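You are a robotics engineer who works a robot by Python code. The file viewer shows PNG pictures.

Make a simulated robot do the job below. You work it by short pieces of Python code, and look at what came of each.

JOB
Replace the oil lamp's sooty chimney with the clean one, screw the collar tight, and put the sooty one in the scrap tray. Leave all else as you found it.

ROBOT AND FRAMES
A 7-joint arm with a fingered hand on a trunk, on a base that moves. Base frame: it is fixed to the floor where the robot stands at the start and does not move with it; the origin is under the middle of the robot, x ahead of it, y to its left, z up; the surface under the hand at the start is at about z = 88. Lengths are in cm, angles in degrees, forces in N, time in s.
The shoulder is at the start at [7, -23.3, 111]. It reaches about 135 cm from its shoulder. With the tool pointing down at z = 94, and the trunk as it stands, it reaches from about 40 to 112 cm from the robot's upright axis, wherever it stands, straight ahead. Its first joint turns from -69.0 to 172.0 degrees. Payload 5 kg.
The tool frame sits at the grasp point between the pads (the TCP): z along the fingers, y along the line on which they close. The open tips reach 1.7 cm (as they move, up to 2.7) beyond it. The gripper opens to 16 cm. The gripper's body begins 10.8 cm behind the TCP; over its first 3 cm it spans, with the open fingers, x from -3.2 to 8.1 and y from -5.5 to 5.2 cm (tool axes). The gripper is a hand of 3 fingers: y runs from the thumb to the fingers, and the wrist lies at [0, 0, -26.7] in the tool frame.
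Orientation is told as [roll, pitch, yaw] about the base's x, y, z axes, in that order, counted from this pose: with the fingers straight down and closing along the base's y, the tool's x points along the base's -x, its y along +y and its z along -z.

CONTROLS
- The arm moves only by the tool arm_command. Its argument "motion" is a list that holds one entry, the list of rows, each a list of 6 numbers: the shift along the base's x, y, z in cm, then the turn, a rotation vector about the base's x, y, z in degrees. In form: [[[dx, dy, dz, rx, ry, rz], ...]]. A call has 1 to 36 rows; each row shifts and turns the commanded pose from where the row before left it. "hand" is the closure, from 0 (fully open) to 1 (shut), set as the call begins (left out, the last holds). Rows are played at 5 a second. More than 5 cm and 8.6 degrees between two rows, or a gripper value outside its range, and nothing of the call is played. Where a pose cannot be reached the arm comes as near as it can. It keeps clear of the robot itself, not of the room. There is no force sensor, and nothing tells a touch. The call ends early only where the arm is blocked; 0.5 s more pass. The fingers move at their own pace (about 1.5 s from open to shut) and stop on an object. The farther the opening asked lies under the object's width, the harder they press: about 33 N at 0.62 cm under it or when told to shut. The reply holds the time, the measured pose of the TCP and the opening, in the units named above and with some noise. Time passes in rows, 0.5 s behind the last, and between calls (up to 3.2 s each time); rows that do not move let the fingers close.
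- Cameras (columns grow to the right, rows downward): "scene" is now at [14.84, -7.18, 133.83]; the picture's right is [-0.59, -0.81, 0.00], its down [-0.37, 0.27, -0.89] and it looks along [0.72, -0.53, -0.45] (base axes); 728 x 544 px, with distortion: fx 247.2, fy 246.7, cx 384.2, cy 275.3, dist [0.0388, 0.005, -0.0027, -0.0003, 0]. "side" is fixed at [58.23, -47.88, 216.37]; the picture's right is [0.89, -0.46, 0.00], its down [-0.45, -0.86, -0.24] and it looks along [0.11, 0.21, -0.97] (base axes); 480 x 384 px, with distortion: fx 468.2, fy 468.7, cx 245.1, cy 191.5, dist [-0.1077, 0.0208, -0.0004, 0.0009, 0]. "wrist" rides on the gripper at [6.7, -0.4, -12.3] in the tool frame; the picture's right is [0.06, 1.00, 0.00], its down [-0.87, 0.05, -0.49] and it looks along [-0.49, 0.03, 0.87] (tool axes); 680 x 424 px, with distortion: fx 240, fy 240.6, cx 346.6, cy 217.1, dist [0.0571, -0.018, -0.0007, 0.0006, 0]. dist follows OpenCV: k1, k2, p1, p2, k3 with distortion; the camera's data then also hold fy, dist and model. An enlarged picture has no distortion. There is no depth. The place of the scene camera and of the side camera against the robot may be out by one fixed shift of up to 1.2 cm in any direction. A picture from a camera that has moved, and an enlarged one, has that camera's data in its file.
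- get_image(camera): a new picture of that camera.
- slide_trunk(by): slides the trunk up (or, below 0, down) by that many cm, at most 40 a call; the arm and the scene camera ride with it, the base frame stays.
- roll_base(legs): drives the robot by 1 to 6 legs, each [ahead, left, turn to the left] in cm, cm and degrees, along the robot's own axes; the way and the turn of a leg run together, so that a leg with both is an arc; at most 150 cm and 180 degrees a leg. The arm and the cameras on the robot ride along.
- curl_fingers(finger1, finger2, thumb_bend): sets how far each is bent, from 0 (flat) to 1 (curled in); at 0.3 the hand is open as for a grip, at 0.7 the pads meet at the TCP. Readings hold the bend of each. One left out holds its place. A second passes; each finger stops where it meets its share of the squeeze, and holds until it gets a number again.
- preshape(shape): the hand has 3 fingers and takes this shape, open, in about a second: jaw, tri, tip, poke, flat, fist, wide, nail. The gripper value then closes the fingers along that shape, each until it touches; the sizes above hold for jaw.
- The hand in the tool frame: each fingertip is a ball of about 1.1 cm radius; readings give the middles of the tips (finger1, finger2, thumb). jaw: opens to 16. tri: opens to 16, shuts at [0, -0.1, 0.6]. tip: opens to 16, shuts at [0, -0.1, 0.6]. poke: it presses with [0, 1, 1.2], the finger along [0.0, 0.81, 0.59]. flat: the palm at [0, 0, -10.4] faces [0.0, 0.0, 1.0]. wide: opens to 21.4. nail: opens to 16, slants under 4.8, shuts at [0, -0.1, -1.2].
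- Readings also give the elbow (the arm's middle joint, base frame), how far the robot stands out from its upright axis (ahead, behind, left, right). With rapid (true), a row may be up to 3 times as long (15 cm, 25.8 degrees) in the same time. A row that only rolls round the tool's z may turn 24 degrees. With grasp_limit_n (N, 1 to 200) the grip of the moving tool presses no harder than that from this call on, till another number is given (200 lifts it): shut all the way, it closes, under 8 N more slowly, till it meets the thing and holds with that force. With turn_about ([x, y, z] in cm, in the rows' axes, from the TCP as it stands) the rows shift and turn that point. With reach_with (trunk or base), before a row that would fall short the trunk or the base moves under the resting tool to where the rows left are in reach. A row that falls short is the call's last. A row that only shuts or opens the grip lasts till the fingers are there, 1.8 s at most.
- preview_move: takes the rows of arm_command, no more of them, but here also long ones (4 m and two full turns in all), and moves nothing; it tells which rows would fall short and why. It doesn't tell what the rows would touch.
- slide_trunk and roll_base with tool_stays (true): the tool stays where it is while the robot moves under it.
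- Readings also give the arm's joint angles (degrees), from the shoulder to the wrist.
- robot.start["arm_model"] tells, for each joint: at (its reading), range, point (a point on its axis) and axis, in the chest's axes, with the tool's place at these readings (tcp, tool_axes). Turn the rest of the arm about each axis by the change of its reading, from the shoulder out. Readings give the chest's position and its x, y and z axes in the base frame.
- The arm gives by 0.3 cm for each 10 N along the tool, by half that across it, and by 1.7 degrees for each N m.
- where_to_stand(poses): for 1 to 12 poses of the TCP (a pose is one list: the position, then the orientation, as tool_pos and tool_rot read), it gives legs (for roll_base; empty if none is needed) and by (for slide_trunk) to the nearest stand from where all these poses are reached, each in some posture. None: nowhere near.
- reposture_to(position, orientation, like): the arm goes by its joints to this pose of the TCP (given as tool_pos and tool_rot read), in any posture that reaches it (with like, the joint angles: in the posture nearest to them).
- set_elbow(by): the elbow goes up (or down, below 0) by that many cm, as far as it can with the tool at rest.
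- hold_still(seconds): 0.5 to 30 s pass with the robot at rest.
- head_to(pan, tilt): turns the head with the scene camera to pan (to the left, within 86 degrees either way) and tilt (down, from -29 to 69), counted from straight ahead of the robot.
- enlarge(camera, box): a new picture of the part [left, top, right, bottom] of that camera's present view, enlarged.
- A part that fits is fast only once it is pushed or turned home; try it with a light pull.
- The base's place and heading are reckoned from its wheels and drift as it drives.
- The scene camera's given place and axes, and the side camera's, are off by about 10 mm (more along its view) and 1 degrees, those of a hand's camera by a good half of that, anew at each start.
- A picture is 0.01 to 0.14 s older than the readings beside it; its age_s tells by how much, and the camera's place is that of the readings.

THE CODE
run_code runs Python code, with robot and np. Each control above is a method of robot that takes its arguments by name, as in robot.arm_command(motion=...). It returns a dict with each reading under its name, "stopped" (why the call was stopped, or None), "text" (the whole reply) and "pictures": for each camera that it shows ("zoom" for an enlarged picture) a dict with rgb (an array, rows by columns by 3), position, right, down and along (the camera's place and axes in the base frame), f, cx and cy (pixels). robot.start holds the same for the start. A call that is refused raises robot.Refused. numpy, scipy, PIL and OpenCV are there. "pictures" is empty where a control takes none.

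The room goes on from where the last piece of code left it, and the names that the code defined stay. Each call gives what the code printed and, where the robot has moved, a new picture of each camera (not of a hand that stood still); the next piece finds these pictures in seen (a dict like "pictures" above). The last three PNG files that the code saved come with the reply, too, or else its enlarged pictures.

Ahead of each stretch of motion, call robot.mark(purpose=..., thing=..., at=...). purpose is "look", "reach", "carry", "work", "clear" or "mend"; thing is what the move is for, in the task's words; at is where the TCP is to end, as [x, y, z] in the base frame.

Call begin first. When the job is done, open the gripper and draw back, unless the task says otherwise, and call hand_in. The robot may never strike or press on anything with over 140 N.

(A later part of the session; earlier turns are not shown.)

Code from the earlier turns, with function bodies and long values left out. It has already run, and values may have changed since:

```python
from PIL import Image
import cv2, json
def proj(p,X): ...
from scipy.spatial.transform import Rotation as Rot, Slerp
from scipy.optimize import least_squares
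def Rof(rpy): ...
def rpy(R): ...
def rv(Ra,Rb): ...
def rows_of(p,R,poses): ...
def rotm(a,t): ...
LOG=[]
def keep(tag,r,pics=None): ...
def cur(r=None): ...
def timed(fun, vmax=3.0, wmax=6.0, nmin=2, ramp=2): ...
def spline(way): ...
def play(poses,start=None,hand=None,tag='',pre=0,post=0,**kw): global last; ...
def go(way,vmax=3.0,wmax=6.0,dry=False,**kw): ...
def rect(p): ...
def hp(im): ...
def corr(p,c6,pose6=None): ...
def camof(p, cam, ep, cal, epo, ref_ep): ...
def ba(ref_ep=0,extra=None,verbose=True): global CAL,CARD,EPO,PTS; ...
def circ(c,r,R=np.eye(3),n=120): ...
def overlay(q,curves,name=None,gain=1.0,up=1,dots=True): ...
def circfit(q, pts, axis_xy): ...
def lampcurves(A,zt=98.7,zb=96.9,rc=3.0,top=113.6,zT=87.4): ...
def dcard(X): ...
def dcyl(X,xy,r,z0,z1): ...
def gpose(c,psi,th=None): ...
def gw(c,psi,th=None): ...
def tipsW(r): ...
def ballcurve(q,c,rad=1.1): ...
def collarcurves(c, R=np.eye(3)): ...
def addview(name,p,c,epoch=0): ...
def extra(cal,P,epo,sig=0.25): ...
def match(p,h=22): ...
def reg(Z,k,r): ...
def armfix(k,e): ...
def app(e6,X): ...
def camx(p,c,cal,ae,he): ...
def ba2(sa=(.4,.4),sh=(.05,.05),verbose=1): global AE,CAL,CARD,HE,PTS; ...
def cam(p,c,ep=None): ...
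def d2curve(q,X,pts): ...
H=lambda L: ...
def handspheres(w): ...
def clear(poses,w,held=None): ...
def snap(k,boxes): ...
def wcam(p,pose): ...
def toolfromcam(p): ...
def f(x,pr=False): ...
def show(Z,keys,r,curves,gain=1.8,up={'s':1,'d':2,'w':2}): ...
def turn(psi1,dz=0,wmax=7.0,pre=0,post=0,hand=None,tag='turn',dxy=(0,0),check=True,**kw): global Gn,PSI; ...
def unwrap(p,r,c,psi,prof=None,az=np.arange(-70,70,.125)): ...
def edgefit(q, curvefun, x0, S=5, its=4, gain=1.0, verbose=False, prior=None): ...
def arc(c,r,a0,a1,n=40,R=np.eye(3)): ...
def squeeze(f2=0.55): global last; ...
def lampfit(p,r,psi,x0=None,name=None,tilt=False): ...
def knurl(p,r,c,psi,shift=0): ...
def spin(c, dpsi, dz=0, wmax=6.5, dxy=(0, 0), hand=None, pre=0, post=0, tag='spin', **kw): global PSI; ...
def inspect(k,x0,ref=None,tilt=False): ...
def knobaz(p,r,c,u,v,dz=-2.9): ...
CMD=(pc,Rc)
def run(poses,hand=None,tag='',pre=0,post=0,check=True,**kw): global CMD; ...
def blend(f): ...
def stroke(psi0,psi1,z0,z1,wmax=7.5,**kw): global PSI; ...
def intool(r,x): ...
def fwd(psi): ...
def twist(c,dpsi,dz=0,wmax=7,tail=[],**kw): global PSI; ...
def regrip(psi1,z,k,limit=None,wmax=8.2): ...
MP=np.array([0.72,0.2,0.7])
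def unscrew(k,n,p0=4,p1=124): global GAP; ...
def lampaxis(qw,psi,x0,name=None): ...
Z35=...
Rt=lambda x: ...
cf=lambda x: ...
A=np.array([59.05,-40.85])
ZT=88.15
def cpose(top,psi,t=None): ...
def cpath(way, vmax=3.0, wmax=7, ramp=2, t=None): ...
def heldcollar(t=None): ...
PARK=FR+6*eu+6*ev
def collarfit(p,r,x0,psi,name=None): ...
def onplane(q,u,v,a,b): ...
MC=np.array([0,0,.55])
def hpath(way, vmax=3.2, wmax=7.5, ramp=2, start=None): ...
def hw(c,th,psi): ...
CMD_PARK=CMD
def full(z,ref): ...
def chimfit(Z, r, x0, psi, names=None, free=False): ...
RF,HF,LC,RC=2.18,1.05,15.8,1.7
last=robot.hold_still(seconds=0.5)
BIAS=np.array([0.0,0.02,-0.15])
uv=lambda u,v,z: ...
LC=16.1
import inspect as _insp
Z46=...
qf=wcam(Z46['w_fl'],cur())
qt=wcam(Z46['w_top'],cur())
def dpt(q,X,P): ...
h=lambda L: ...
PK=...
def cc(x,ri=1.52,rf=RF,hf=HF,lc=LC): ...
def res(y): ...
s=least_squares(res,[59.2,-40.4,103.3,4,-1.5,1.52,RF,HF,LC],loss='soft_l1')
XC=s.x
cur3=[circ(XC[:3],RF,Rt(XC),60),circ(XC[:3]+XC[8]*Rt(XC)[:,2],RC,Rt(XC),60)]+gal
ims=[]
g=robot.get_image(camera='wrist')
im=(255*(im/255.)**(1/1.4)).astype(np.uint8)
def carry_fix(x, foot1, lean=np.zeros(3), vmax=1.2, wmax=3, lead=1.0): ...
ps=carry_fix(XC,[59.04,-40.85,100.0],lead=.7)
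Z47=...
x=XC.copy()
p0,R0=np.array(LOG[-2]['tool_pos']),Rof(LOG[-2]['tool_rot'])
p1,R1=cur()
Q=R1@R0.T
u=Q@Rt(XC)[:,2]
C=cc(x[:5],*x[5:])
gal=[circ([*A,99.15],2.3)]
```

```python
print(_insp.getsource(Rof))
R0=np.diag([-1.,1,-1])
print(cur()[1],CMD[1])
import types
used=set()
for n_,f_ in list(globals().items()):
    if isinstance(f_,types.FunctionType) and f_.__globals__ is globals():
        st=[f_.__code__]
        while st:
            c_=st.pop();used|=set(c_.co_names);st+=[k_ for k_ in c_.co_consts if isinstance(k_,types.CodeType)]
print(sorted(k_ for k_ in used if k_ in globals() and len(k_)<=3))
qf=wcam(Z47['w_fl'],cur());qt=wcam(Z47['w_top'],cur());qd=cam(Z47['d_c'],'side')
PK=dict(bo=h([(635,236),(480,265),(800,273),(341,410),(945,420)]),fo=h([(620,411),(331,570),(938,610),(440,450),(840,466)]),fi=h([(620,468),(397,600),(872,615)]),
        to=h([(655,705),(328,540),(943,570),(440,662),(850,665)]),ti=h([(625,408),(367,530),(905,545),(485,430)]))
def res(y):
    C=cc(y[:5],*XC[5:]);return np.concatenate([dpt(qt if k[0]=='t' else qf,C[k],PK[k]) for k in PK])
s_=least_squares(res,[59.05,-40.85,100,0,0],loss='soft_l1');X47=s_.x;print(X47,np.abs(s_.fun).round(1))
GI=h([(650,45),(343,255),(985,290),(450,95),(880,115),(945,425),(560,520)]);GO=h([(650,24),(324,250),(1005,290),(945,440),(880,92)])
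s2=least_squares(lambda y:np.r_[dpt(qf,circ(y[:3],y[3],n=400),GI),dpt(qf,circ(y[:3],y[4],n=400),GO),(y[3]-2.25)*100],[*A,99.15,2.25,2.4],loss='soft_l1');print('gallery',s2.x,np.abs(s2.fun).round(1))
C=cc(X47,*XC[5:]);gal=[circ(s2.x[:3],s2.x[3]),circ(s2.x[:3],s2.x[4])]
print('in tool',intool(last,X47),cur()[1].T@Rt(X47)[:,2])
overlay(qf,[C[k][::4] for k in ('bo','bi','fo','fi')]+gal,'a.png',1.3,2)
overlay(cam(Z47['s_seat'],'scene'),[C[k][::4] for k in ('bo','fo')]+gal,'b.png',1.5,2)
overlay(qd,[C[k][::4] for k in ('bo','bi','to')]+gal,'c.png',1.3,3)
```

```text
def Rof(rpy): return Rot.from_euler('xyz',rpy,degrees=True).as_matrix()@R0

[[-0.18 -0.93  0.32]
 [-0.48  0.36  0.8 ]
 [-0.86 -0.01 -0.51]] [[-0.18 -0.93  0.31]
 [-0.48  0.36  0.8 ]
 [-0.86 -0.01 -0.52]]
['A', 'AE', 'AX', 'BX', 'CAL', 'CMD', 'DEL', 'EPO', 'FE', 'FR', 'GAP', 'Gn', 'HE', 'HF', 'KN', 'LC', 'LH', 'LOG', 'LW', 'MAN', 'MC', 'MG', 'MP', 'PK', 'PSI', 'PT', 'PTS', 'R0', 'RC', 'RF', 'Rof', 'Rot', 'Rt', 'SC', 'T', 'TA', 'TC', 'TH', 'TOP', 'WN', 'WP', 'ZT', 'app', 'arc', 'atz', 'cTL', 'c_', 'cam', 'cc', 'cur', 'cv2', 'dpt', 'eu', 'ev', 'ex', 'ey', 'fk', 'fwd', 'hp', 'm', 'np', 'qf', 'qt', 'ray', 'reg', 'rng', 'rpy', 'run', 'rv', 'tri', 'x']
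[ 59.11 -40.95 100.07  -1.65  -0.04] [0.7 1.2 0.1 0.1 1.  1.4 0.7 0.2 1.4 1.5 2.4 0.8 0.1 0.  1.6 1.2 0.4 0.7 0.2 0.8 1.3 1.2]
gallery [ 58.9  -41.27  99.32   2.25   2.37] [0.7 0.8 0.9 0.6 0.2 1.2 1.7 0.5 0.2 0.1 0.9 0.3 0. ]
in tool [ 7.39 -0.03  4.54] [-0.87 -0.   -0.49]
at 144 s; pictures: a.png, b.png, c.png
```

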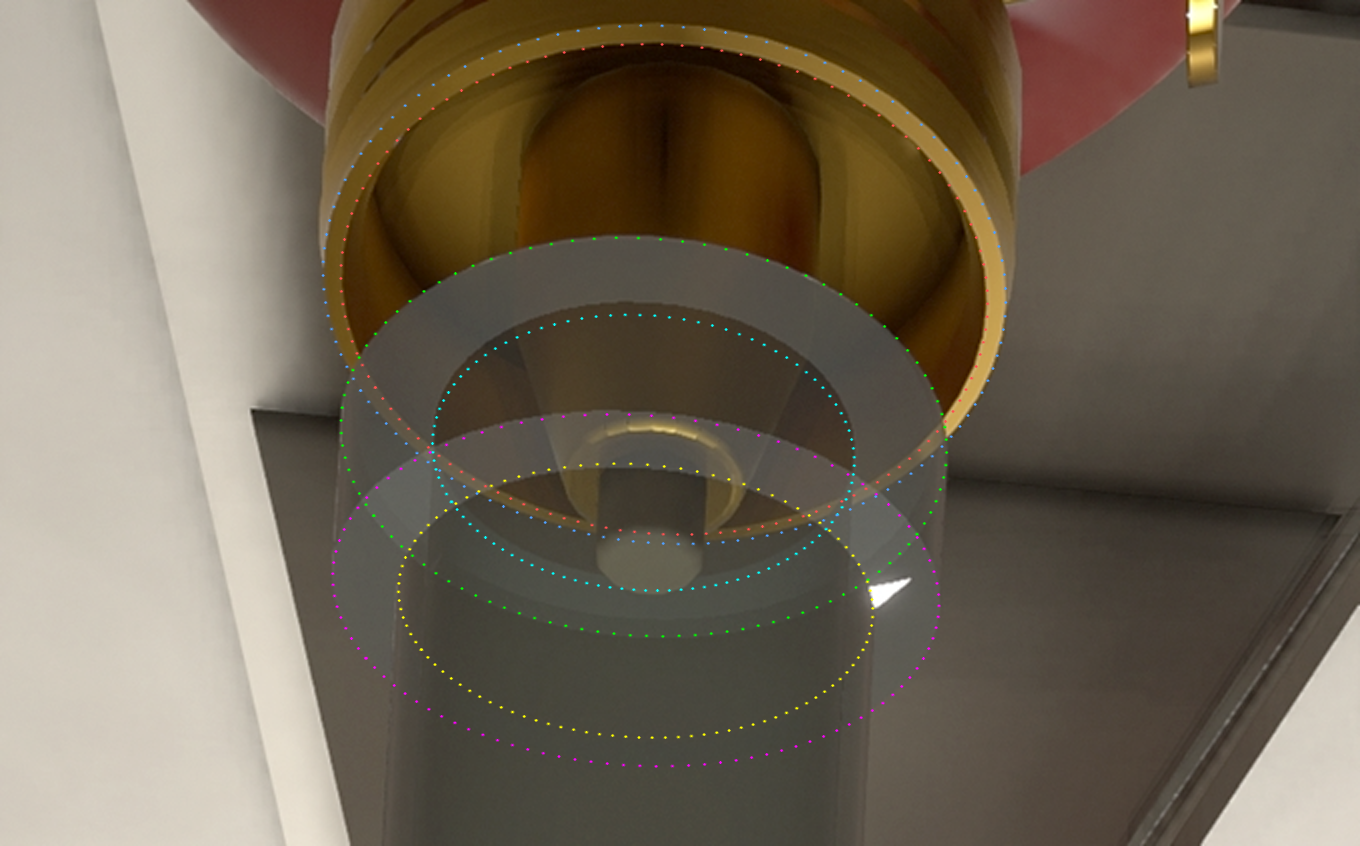

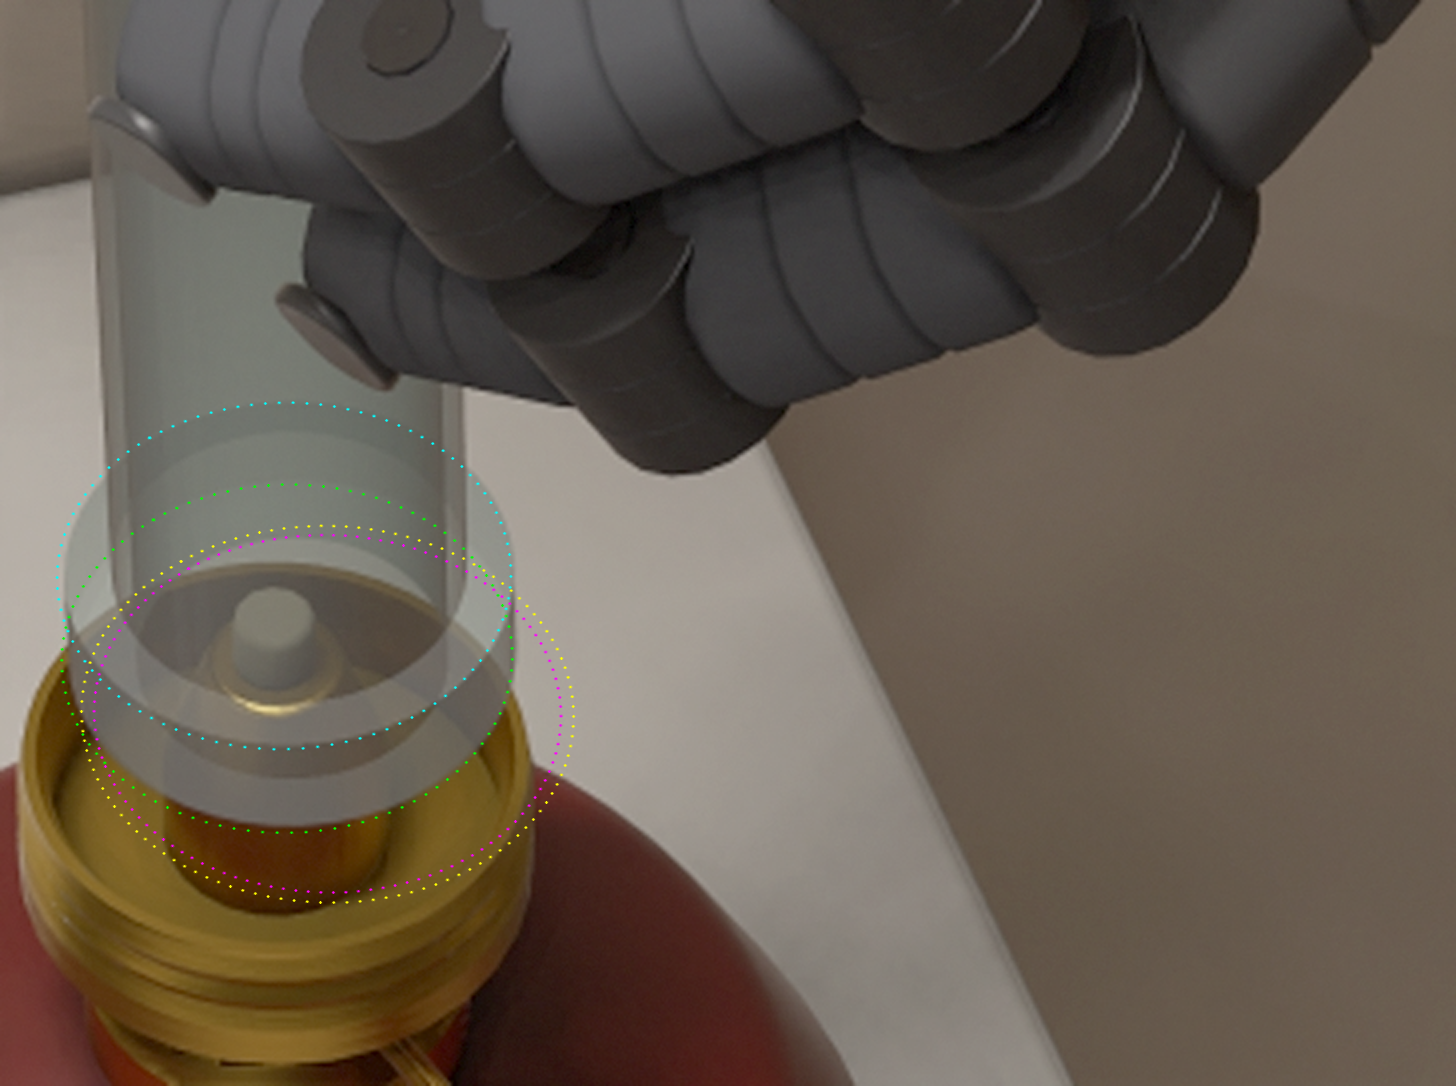

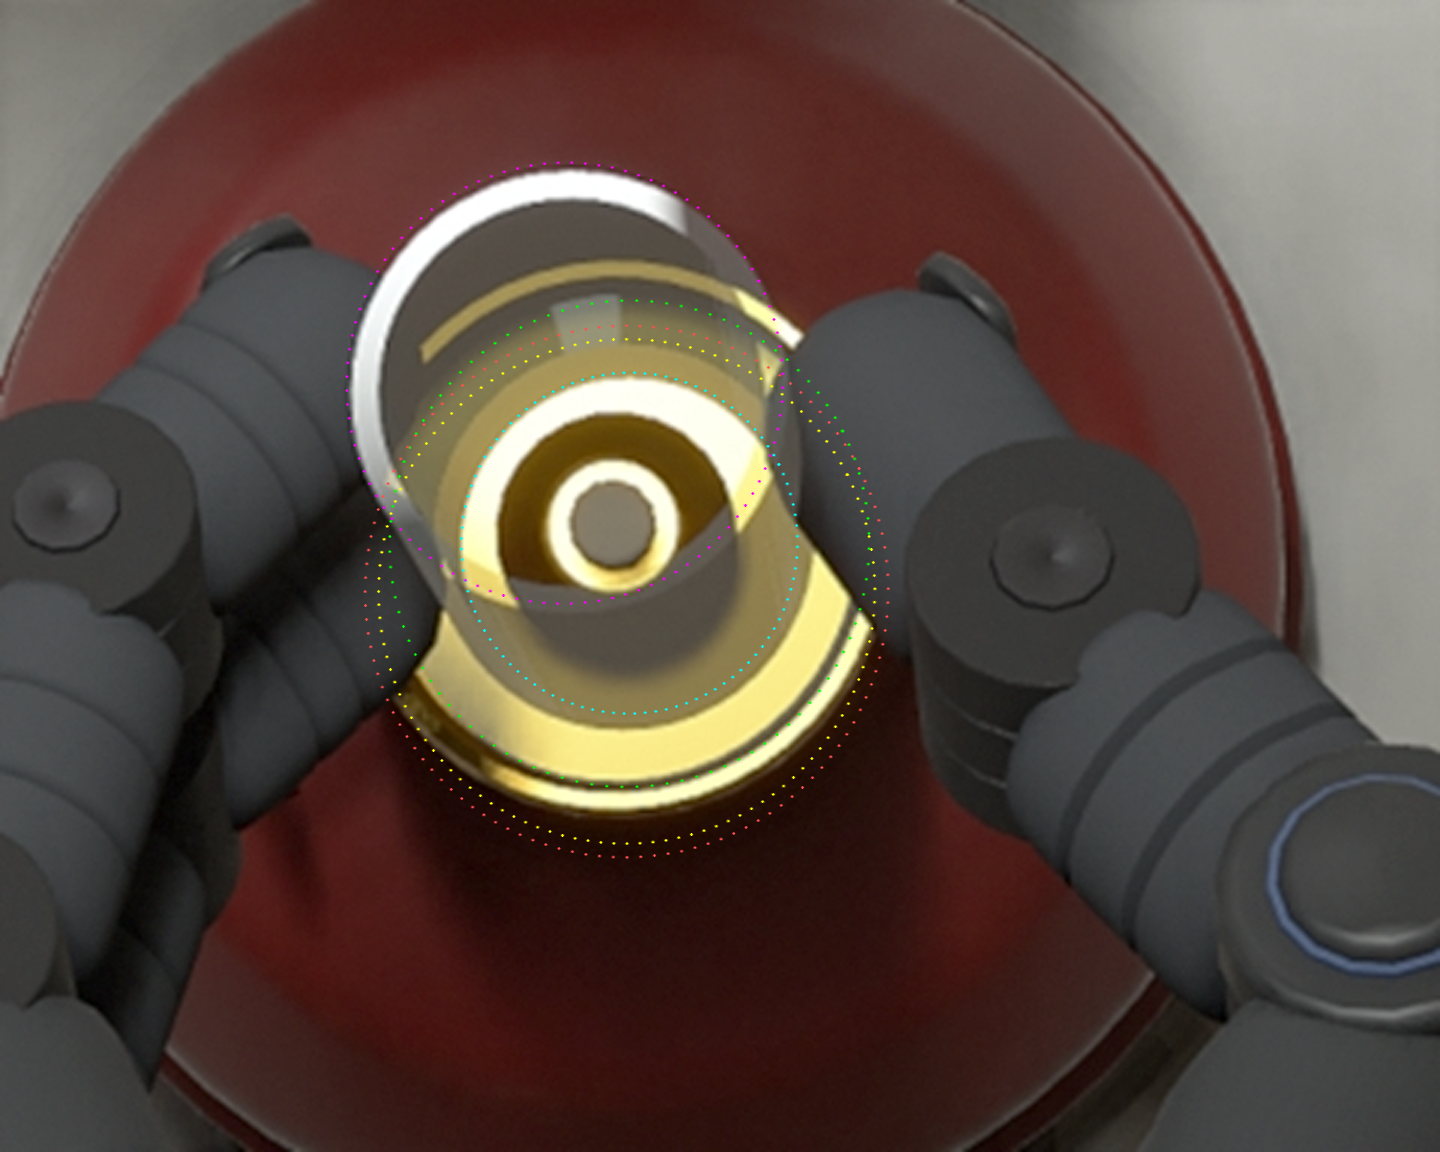

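```python
ps=carry_fix(X47,[59.05,-40.85,97.95],lean=np.array([-.3,0,0]),vmax=.5,wmax=2,lead=.4);print(len(ps),[(p-CMD[0]).round(2) for p,_ in ps])
robot.mark(purpose='carry',thing='clean chimney',at=list(map(float,ps[-1][0])))
r=run(ps,tag='seat')
Z48=snap(48,{'w_fl':[290,0,420,110],'w_top':[280,290,400,375],'d_c':[214,258,266,300],'s_c':[366,290,466,380],'s_seat':[372,350,412,385]})
overlay(Z48['w_fl'],[],'a.png',1.5,2);overlay(Z48['s_seat'],[],'b.png',1.5,2);overlay(Z48['d_c'],[],'c.png',1.3,3)
```

```text
6 [array([-0.02, -0.05, -0.21]), array([-0.05, -0.11, -0.63]), array([-0.06, -0.11, -1.05]), array([-0.06, -0.11, -1.48]), array([-0.06, -0.11, -1.91]), array([-0.06, -0.11, -2.12])]
seat t 145.3 pos [59.0, -41.22, 106.73] rot [-0.5, -60.1, 69.3] w 2.86 bend [0.63, 0.64, 0.63] q [119.6, 97.7, -124.5, 120.7, -39.9, 33.5, -32.3] stopped None
   read-cmd [-0.06 -0.13 -0.18] [-0.15 -0.25 -0.15]
at 145 s; pictures: scene, wrist, side, a.png, b.png, c.png
```

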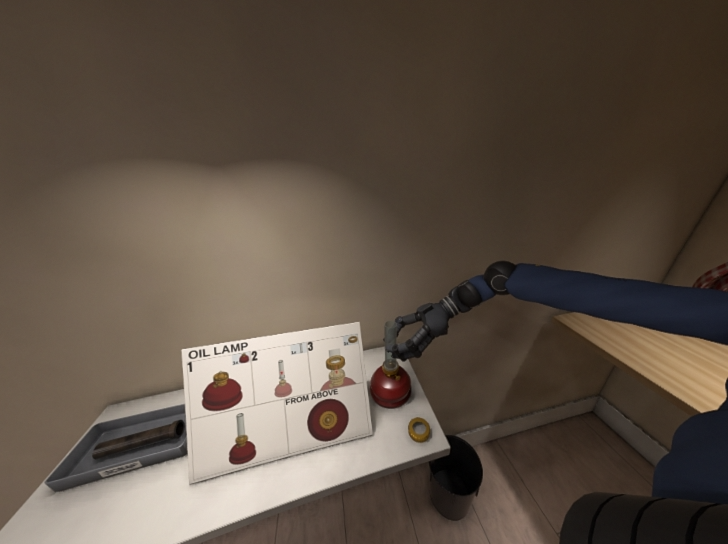

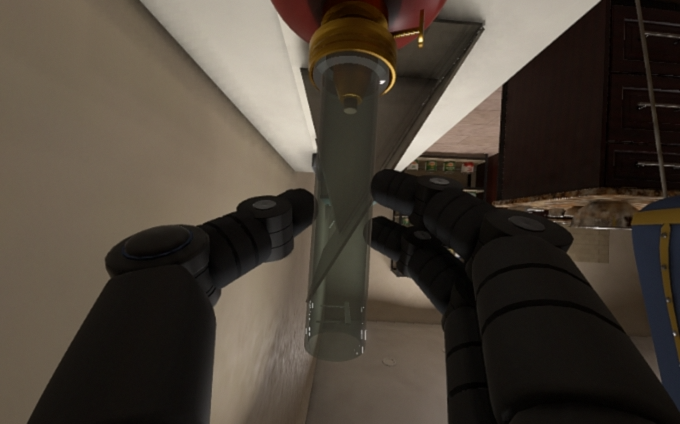

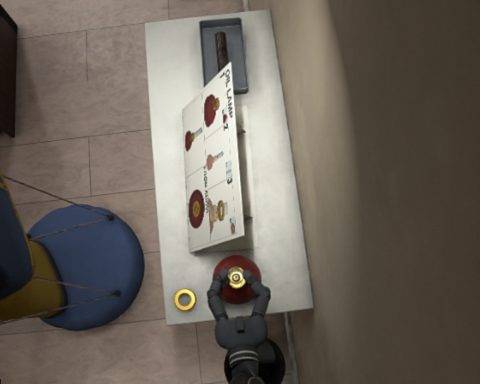

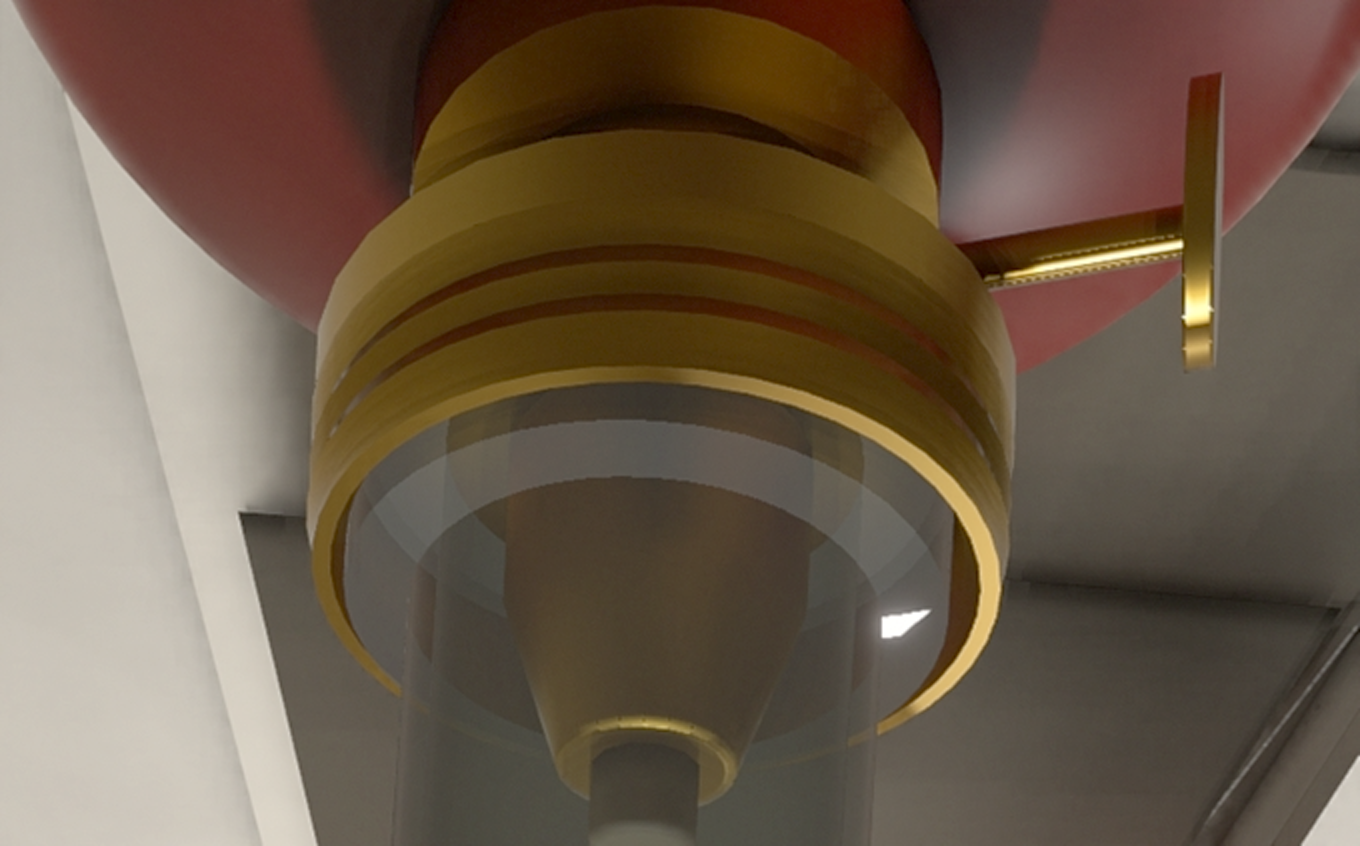

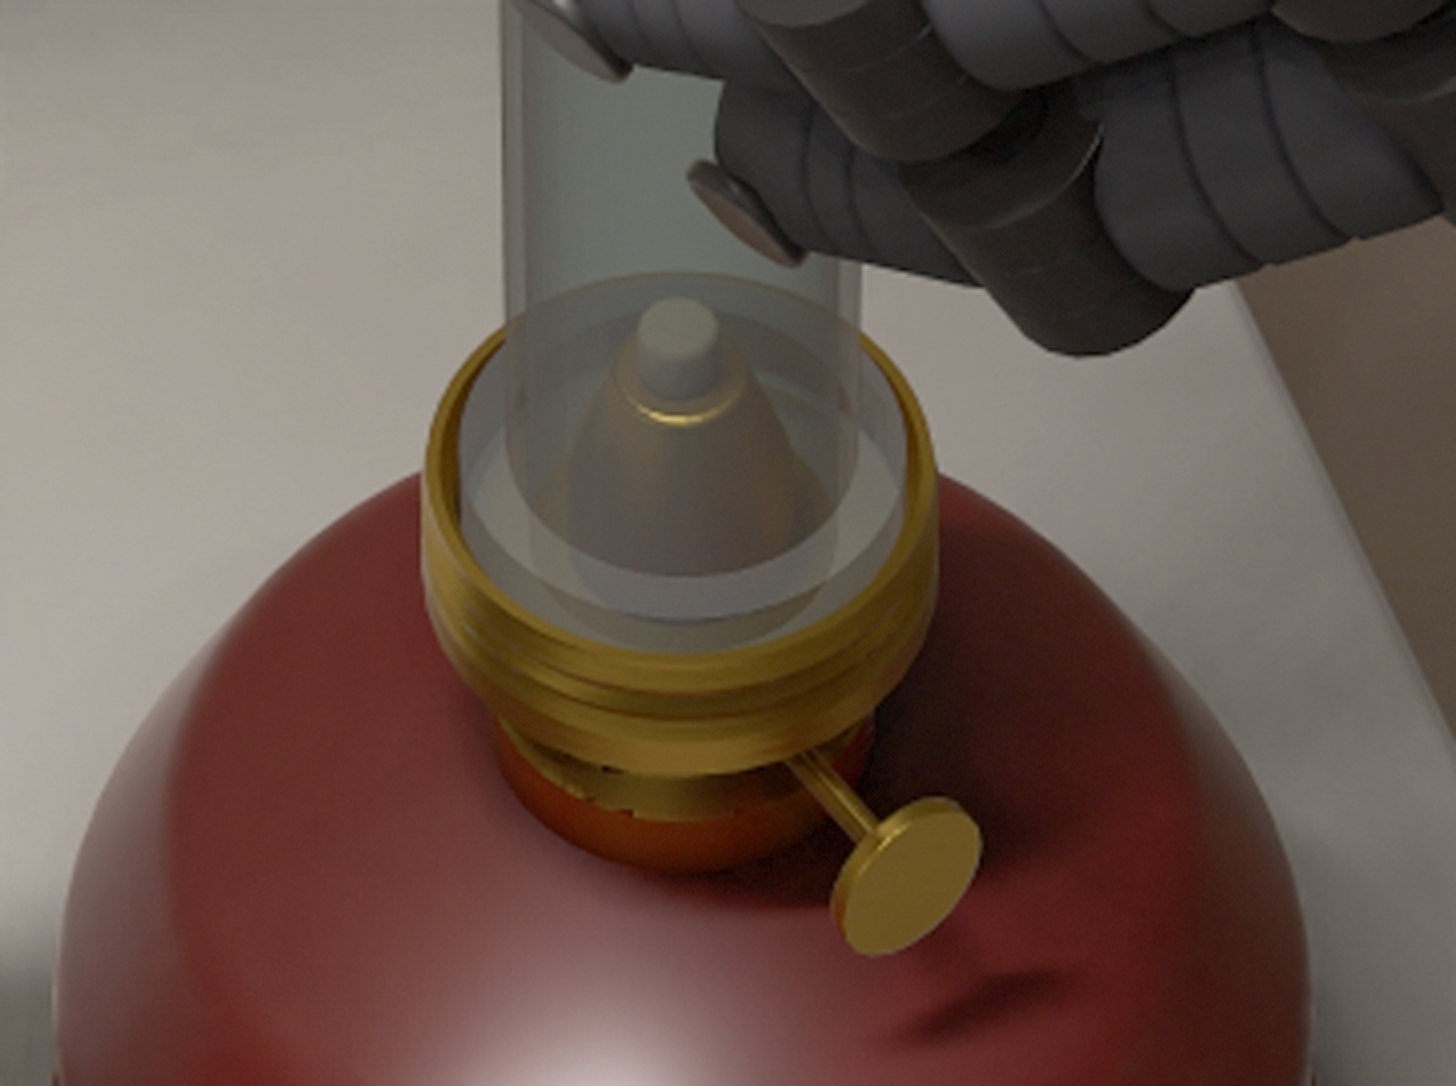

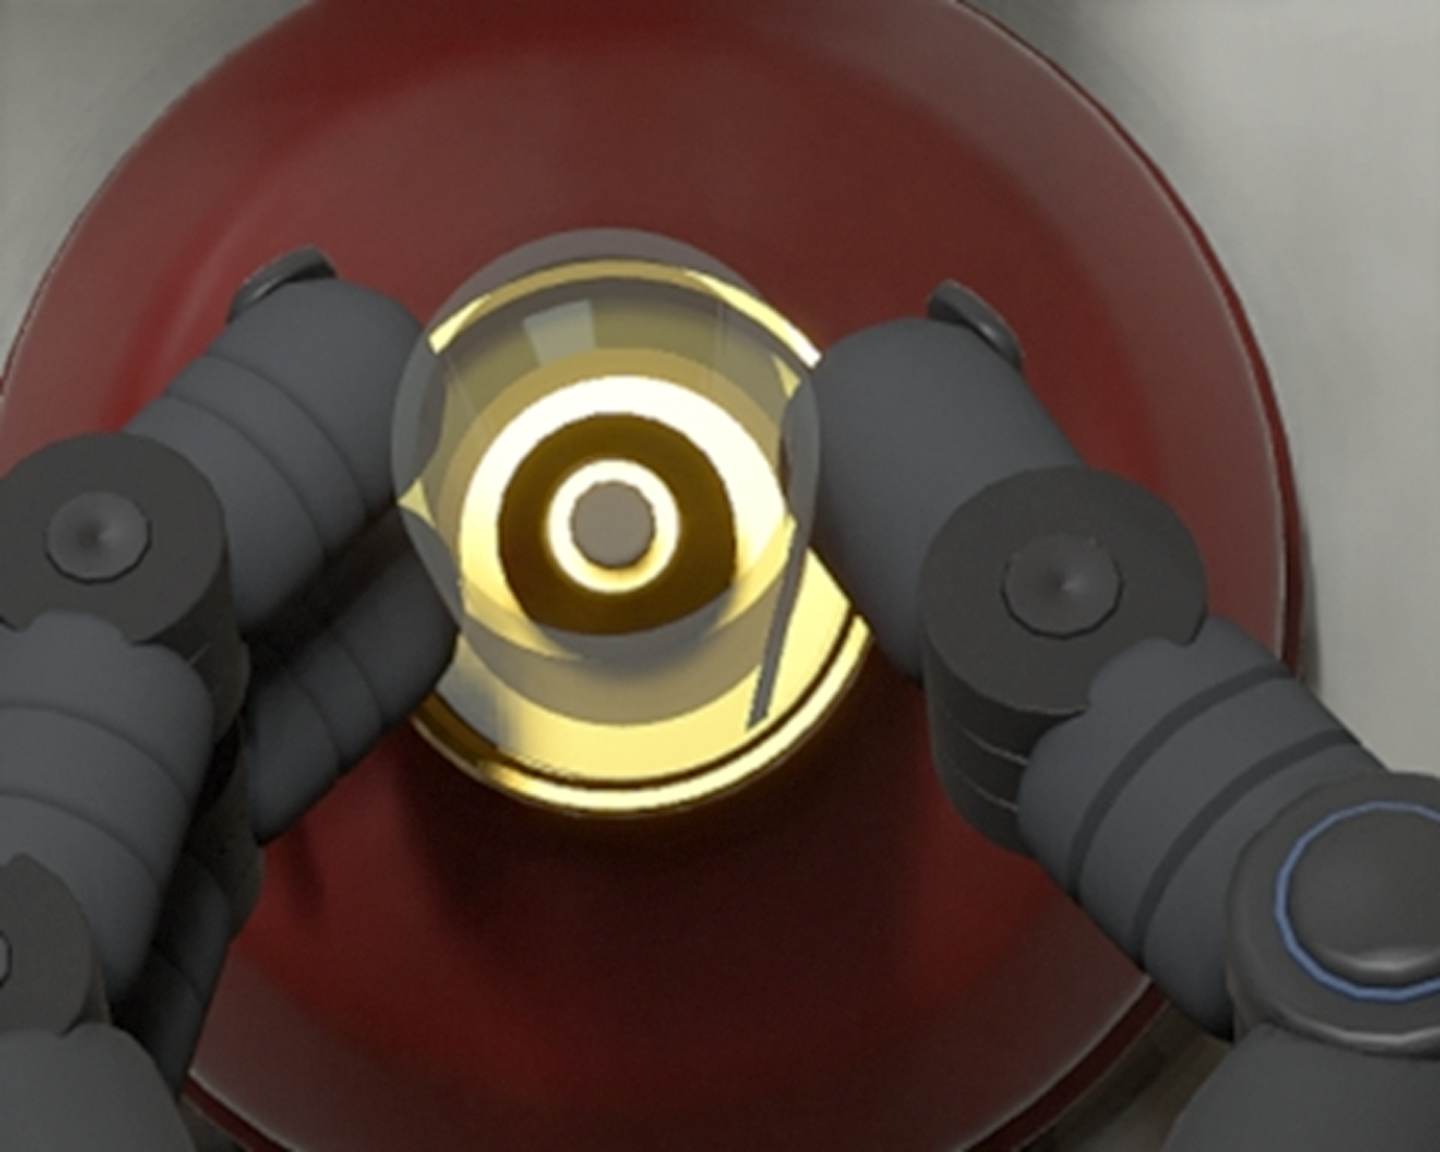

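```python
qa=cam(Z35['s_seat'],'scene');qb=cam(Z48['s_seat'],'scene');print({k:qa[k] for k in('f','cx','cy','position')},{k:qb[k] for k in('f','cx','cy','position')})
def warpto(qa,qb):
    k=qb['f']/qa['f'];M=np.array([[k,0,qb['cx']-k*qa['cx']],[0,k,qb['cy']-k*qa['cy']]])
    return cv2.warpAffine(qa['rgb'],M,qb['rgb'].shape[1::-1],flags=cv2.INTER_CUBIC)
ia=warpto(qa,qb);ib=qb['rgb']
im=np.concatenate([ia[80:440,170:510],ib[80:440,170:510]],1);im=(255*(im/255.)**(1/1.6)).astype(np.uint8)
Image.fromarray(cv2.resize(im,None,fx=2.2,fy=2.2,interpolation=cv2.INTER_CUBIC)).save('a.png')
overlay(cam(Z48['s_c'],'scene'),[circ([*A,114.0],RC,n=60),circ([*A,99.0],2.45,n=60)],'b.png',1.5,2)
```

```text
{'f': 4109.0, 'cx': 234.3, 'cy': -1300.3, 'position': array([ 15.71,  -8.  , 156.14])} {'f': 3872.2, 'cx': 241.8, 'cy': -1171.2, 'position': array([ 15.44,  -8.12, 156.58])}
at 145 s; pictures: a.png, b.png
```

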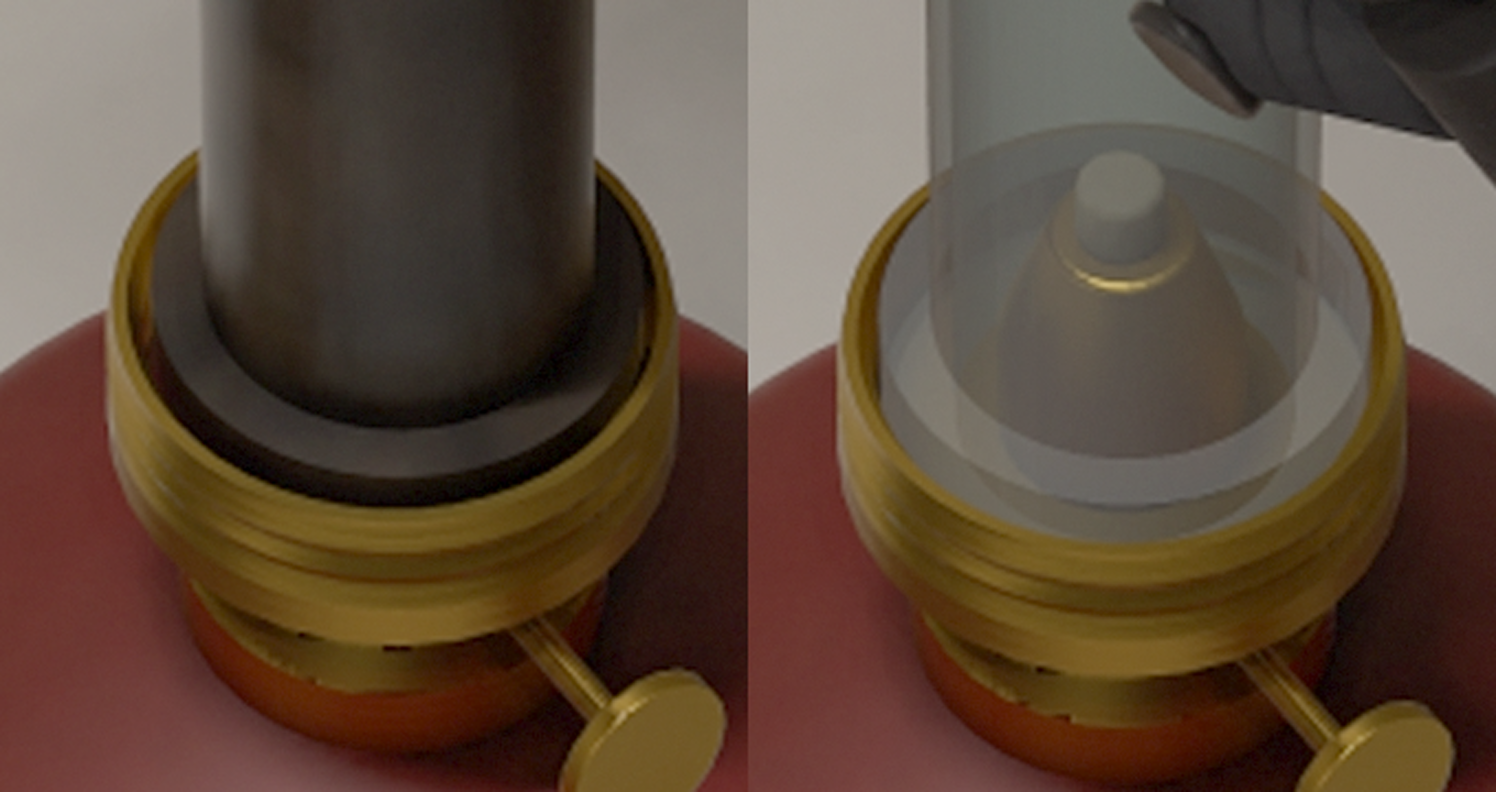

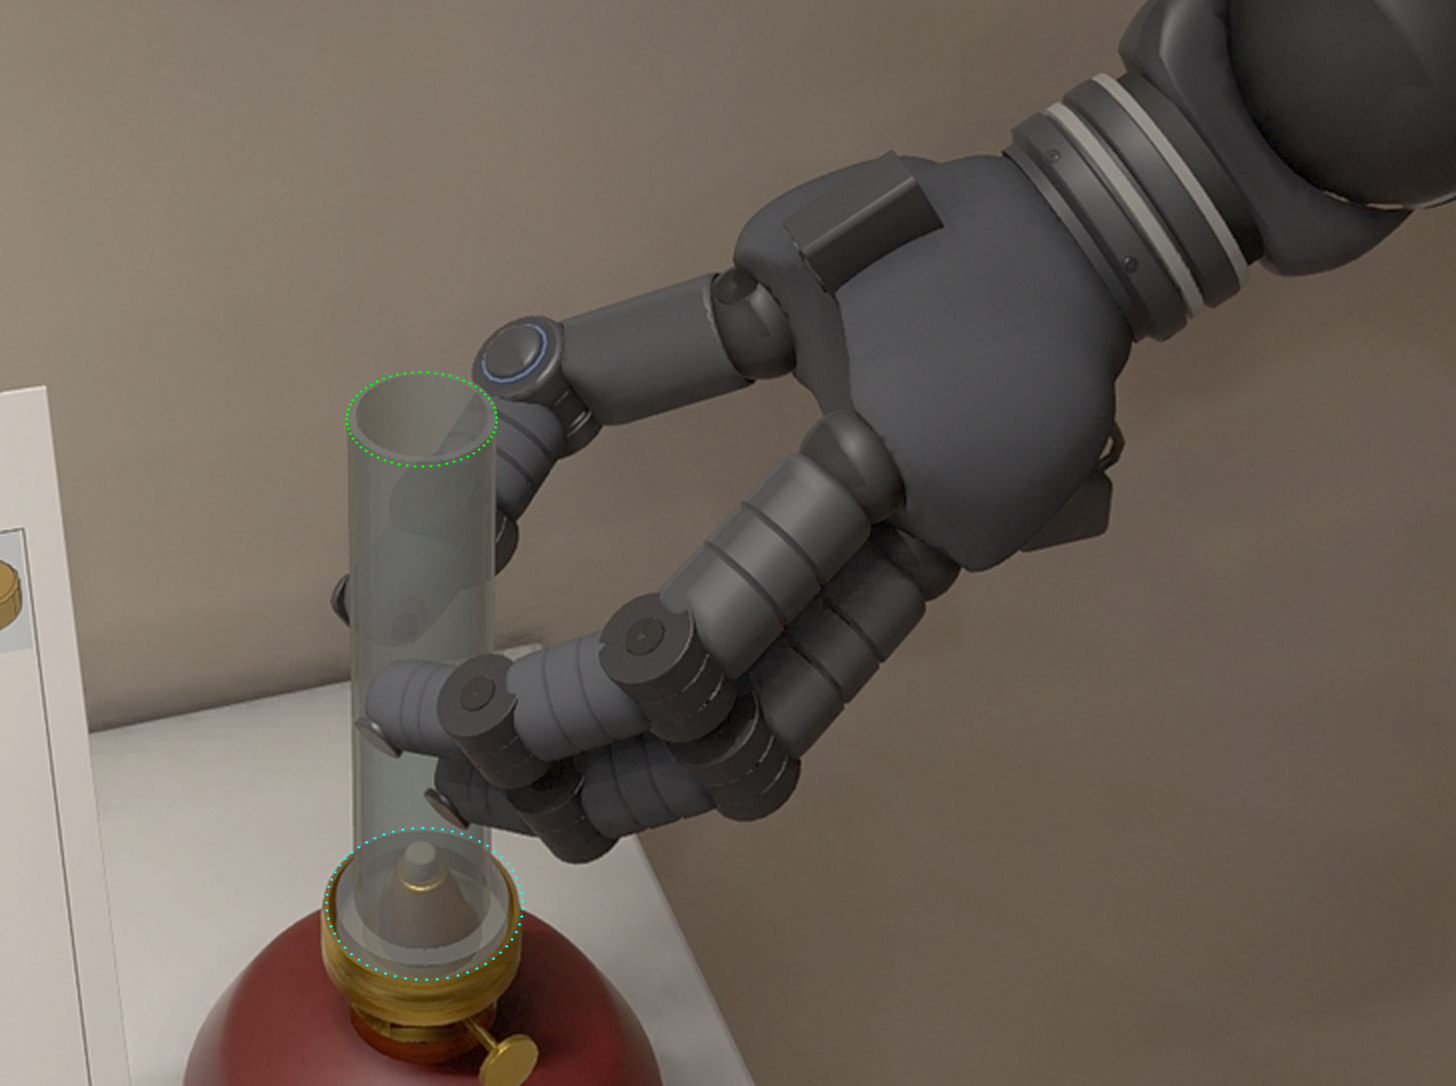

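```python
Zp=snap(49,{'d_park':[168,286,202,314],'s_park':[402,415,438,445]})
qd=cam(Zp['d_park'],'side');qs=cam(Zp['s_park'],'scene')
cf=lambda y:[circ([y[0],y[1],ZT+1.7],1.78,n=80)]
y=edgefit(qd,cf,PARK[:2],S=10,verbose=True);print('side hole',y,PARK)
cv_=[circ([*y,ZT+1.7],1.78,n=60),circ([*y,ZT+1.7],2.69,n=60),circ([*y,ZT],2.88,n=60)]
overlay(qd,cv_,'a.png',1,2);overlay(qs,cv_,'b.png',1.3,1)
print(CMD_PARK[0],rpy(CMD_PARK[1]),CMD_PARK[0]+CMD_PARK[1]@MP)
for d in LOG:
    if 105<d['time']<122: print(d['tag'],d['time'],d['tool_pos'],d['tool_rot'],d['grip_width'],d.get('joints',d.get('arm_joints')))
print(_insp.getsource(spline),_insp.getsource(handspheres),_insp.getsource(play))
print(list(last.keys()))
```

```text
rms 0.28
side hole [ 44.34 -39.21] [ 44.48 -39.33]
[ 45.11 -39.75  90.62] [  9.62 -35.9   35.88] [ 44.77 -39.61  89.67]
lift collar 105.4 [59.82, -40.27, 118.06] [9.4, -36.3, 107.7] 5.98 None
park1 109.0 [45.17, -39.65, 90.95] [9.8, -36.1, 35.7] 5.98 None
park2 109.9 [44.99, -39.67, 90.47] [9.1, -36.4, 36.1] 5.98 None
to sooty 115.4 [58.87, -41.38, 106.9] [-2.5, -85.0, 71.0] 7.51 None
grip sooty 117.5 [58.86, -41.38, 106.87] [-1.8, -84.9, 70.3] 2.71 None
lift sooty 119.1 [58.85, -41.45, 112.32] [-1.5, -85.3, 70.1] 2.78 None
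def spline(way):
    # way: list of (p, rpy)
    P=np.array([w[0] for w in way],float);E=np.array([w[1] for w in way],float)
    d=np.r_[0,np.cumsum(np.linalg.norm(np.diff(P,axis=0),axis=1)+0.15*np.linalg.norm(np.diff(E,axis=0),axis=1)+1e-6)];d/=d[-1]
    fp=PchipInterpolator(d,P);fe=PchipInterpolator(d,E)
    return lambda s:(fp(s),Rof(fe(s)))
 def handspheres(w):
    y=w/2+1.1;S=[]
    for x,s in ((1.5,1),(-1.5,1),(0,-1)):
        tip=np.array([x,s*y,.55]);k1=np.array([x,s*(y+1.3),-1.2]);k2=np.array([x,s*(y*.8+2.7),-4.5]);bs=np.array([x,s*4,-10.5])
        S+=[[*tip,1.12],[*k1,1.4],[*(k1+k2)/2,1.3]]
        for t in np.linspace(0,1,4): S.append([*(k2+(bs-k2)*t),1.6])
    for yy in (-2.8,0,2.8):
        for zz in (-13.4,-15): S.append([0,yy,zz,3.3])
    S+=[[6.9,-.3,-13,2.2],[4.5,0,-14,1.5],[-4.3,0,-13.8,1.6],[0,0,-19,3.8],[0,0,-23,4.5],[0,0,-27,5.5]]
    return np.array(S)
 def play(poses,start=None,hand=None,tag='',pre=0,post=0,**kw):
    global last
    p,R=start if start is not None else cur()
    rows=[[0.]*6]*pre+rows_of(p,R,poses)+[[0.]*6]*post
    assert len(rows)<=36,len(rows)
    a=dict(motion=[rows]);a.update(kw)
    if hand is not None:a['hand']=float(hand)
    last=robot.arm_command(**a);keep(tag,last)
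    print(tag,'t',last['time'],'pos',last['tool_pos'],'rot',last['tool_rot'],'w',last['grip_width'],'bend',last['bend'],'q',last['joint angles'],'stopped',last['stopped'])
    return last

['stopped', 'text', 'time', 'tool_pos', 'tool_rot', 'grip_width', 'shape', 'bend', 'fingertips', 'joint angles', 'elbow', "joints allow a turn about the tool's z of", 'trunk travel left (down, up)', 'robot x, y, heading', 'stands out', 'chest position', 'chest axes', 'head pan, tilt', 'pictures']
at 145 s; pictures: a.png, b.png
```

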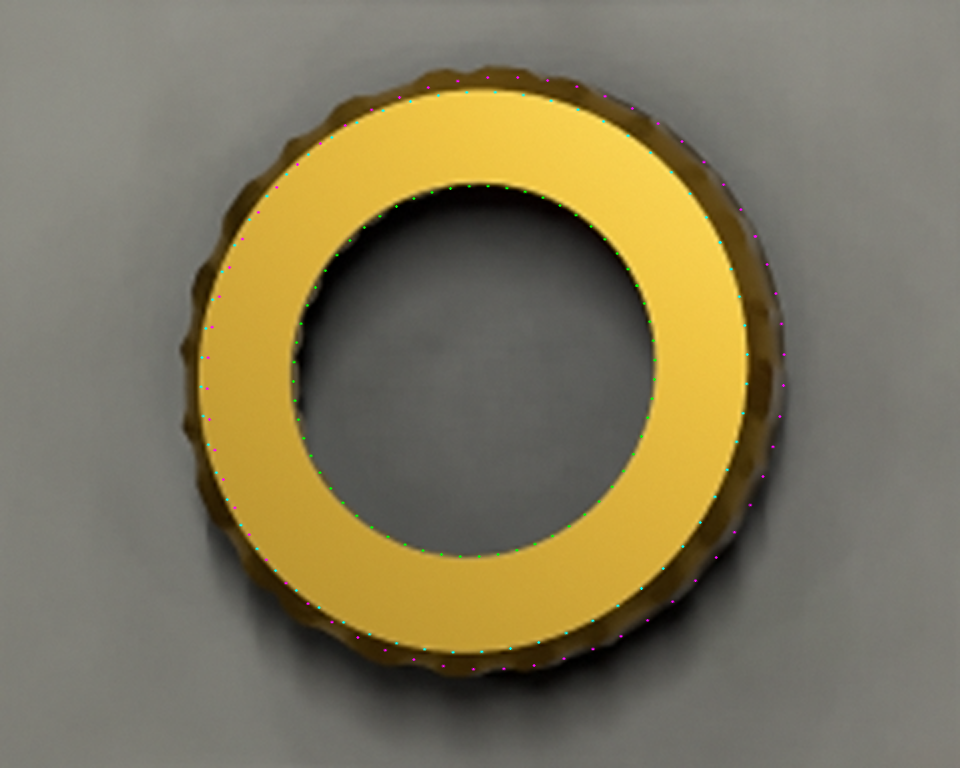

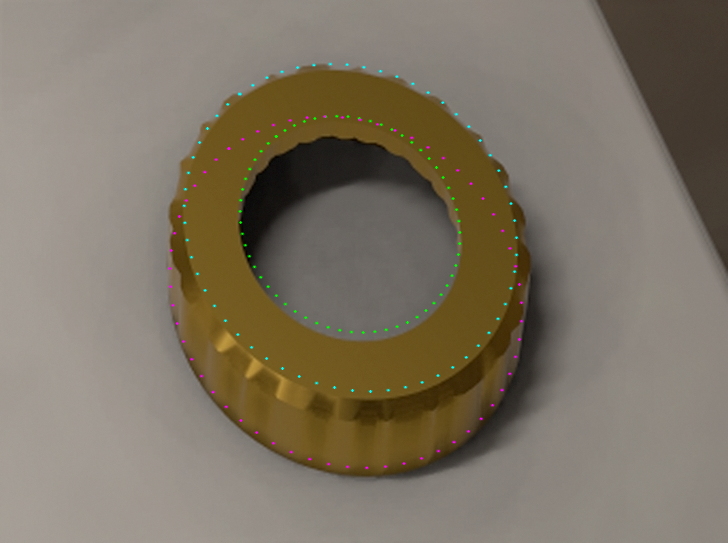

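```python
for d in LOG:
    if d['tag'] in('park1','park2'): print(d['tag'],tipsW(d),d['fingertips'],d['cmd'][0],d['joint angles'])
PARK=np.array([44.37,-39.24])
pc,Rc=cur();c0=pc+Rc@MC
goal=gw([*PARK,89.38],52)
way=[(CMD[0]+BIAS-4.5*fwd(69)+[0,0,-.2],[0,-59,69]),(np.array([52.5,-47.5,103.0]),[3,-50,58]),(goal[0]+np.array([.4,-1.2,4.6]),[goal[1][0]-1,goal[1][1]-2,goal[1][2]+2]),(goal[0]+[0,0,1.5],goal[1]),goal]
ps=hpath(way,vmax=3.0,wmax=7,ramp=2)
print(len(ps));print(robot.preview_move(motion=[rows_of(*CMD,ps)])['text'])
print(clear(ps,7.3))
for p_,R_ in ps: print(p_,rpy(R_),np.linalg.norm(p_-26.7*R_[:,2]-[7,-23.3,133]).round(1),clear([(p_,R_)],7.3)['chim'],clear([(p_,R_)],7.3)['body'],clear([(p_,R_)],7.3)['knob'])
print(goal,CMD_PARK[0])
```

```text
park1 [[ 41.79 -36.79  89.92]
 [ 43.61 -35.69  91.93]
 [ 47.46 -41.64  90.01]] [[1.48, 4.2, 0.93], [-1.42, 4.09, 0.53], [-0.01, -3.11, 0.65]] [ 45.11 -39.75  91.34] [118.4, 108.5, -132.0, 139.2, -51.9, -3.0, -11.8]
park2 [[ 41.62 -36.81  89.39]
 [ 43.43 -35.71  91.41]
 [ 47.29 -41.67  89.56]] [[1.48, 4.2, 0.93], [-1.42, 4.09, 0.53], [-0.01, -3.11, 0.65]] [ 45.11 -39.75  90.62] [111.6, 107.1, -128.1, 139.3, -48.1, -3.5, -12.5]
12
every row is in reach
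fingertips at the last pose, as now bent (base frame): [[42.3, -38.1, 89.3], [44.4, -36.7, 90.9], [46.6, -41.1, 89.6]]
{'card': (7.2, 0), 'wall': (12.0, 1), 'chim': (1.7, 0), 'collar': (4.8, 0), 'body': (3.3, 8), 'knob': (5.6, 7), 'clean': (60.3, 10), 'table': (0.1, 11)}
[ 58.82 -42.04 106.9 ] [  0.04 -60.09  68.97] 60.7 (1.7, 0) (8.8, 0) (6.7, 0)
[ 58.23 -43.91 106.83] [  0.01 -59.7   69.  ] 61.5 (2.0, 0) (8.8, 0) (6.9, 0)
[ 56.47 -46.09 106.3 ] [  0.28 -57.66  67.96] 61.3 (4.1, 0) (8.9, 0) (7.7, 0)
[ 54.28 -47.18 104.69] [  1.7  -53.44  62.75] 59.0 (5.2, 0) (8.4, 0) (8.0, 0)
[ 52.07 -47.48 102.79] [  3.29 -49.28  56.95] 56.3 (6.3, 0) (7.1, 0) (8.3, 0)
[ 49.93 -46.46 101.08] [  4.68 -46.02  51.59] 53.1 (6.6, 0) (5.9, 0) (7.0, 0)
[ 48.07 -44.79  99.54] [  5.92 -43.37  46.78] 49.8 (6.9, 0) (5.1, 0) (6.0, 0)
[ 46.52 -42.91  97.9 ] [  7.08 -41.    42.5 ] 47.0 (7.7, 0) (4.0, 0) (5.6, 0)
[ 45.36 -41.11  95.9 ] [  8.24 -38.69  38.86] 44.9 (8.8, 0) (3.3, 0) (6.1, 0)
[ 44.81 -39.71  93.38] [  9.36 -36.42  36.36] 44.3 (10.1, 0) (3.4, 0) (6.9, 0)
[ 44.71 -39.4   91.46] [  9.62 -35.9   35.88] 44.8 (10.9, 0) (3.4, 0) (7.8, 0)
[ 44.71 -39.4   90.48] [  9.62 -35.9   35.88] 45.3 (11.4, 0) (3.4, 0) (8.3, 0)
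(array([ 44.71, -39.38,  90.33]), array([  9.62, -35.9 ,  35.88])) [ 45.11 -39.75  90.62]
at 145 s; pictures: scene, wrist, side
```

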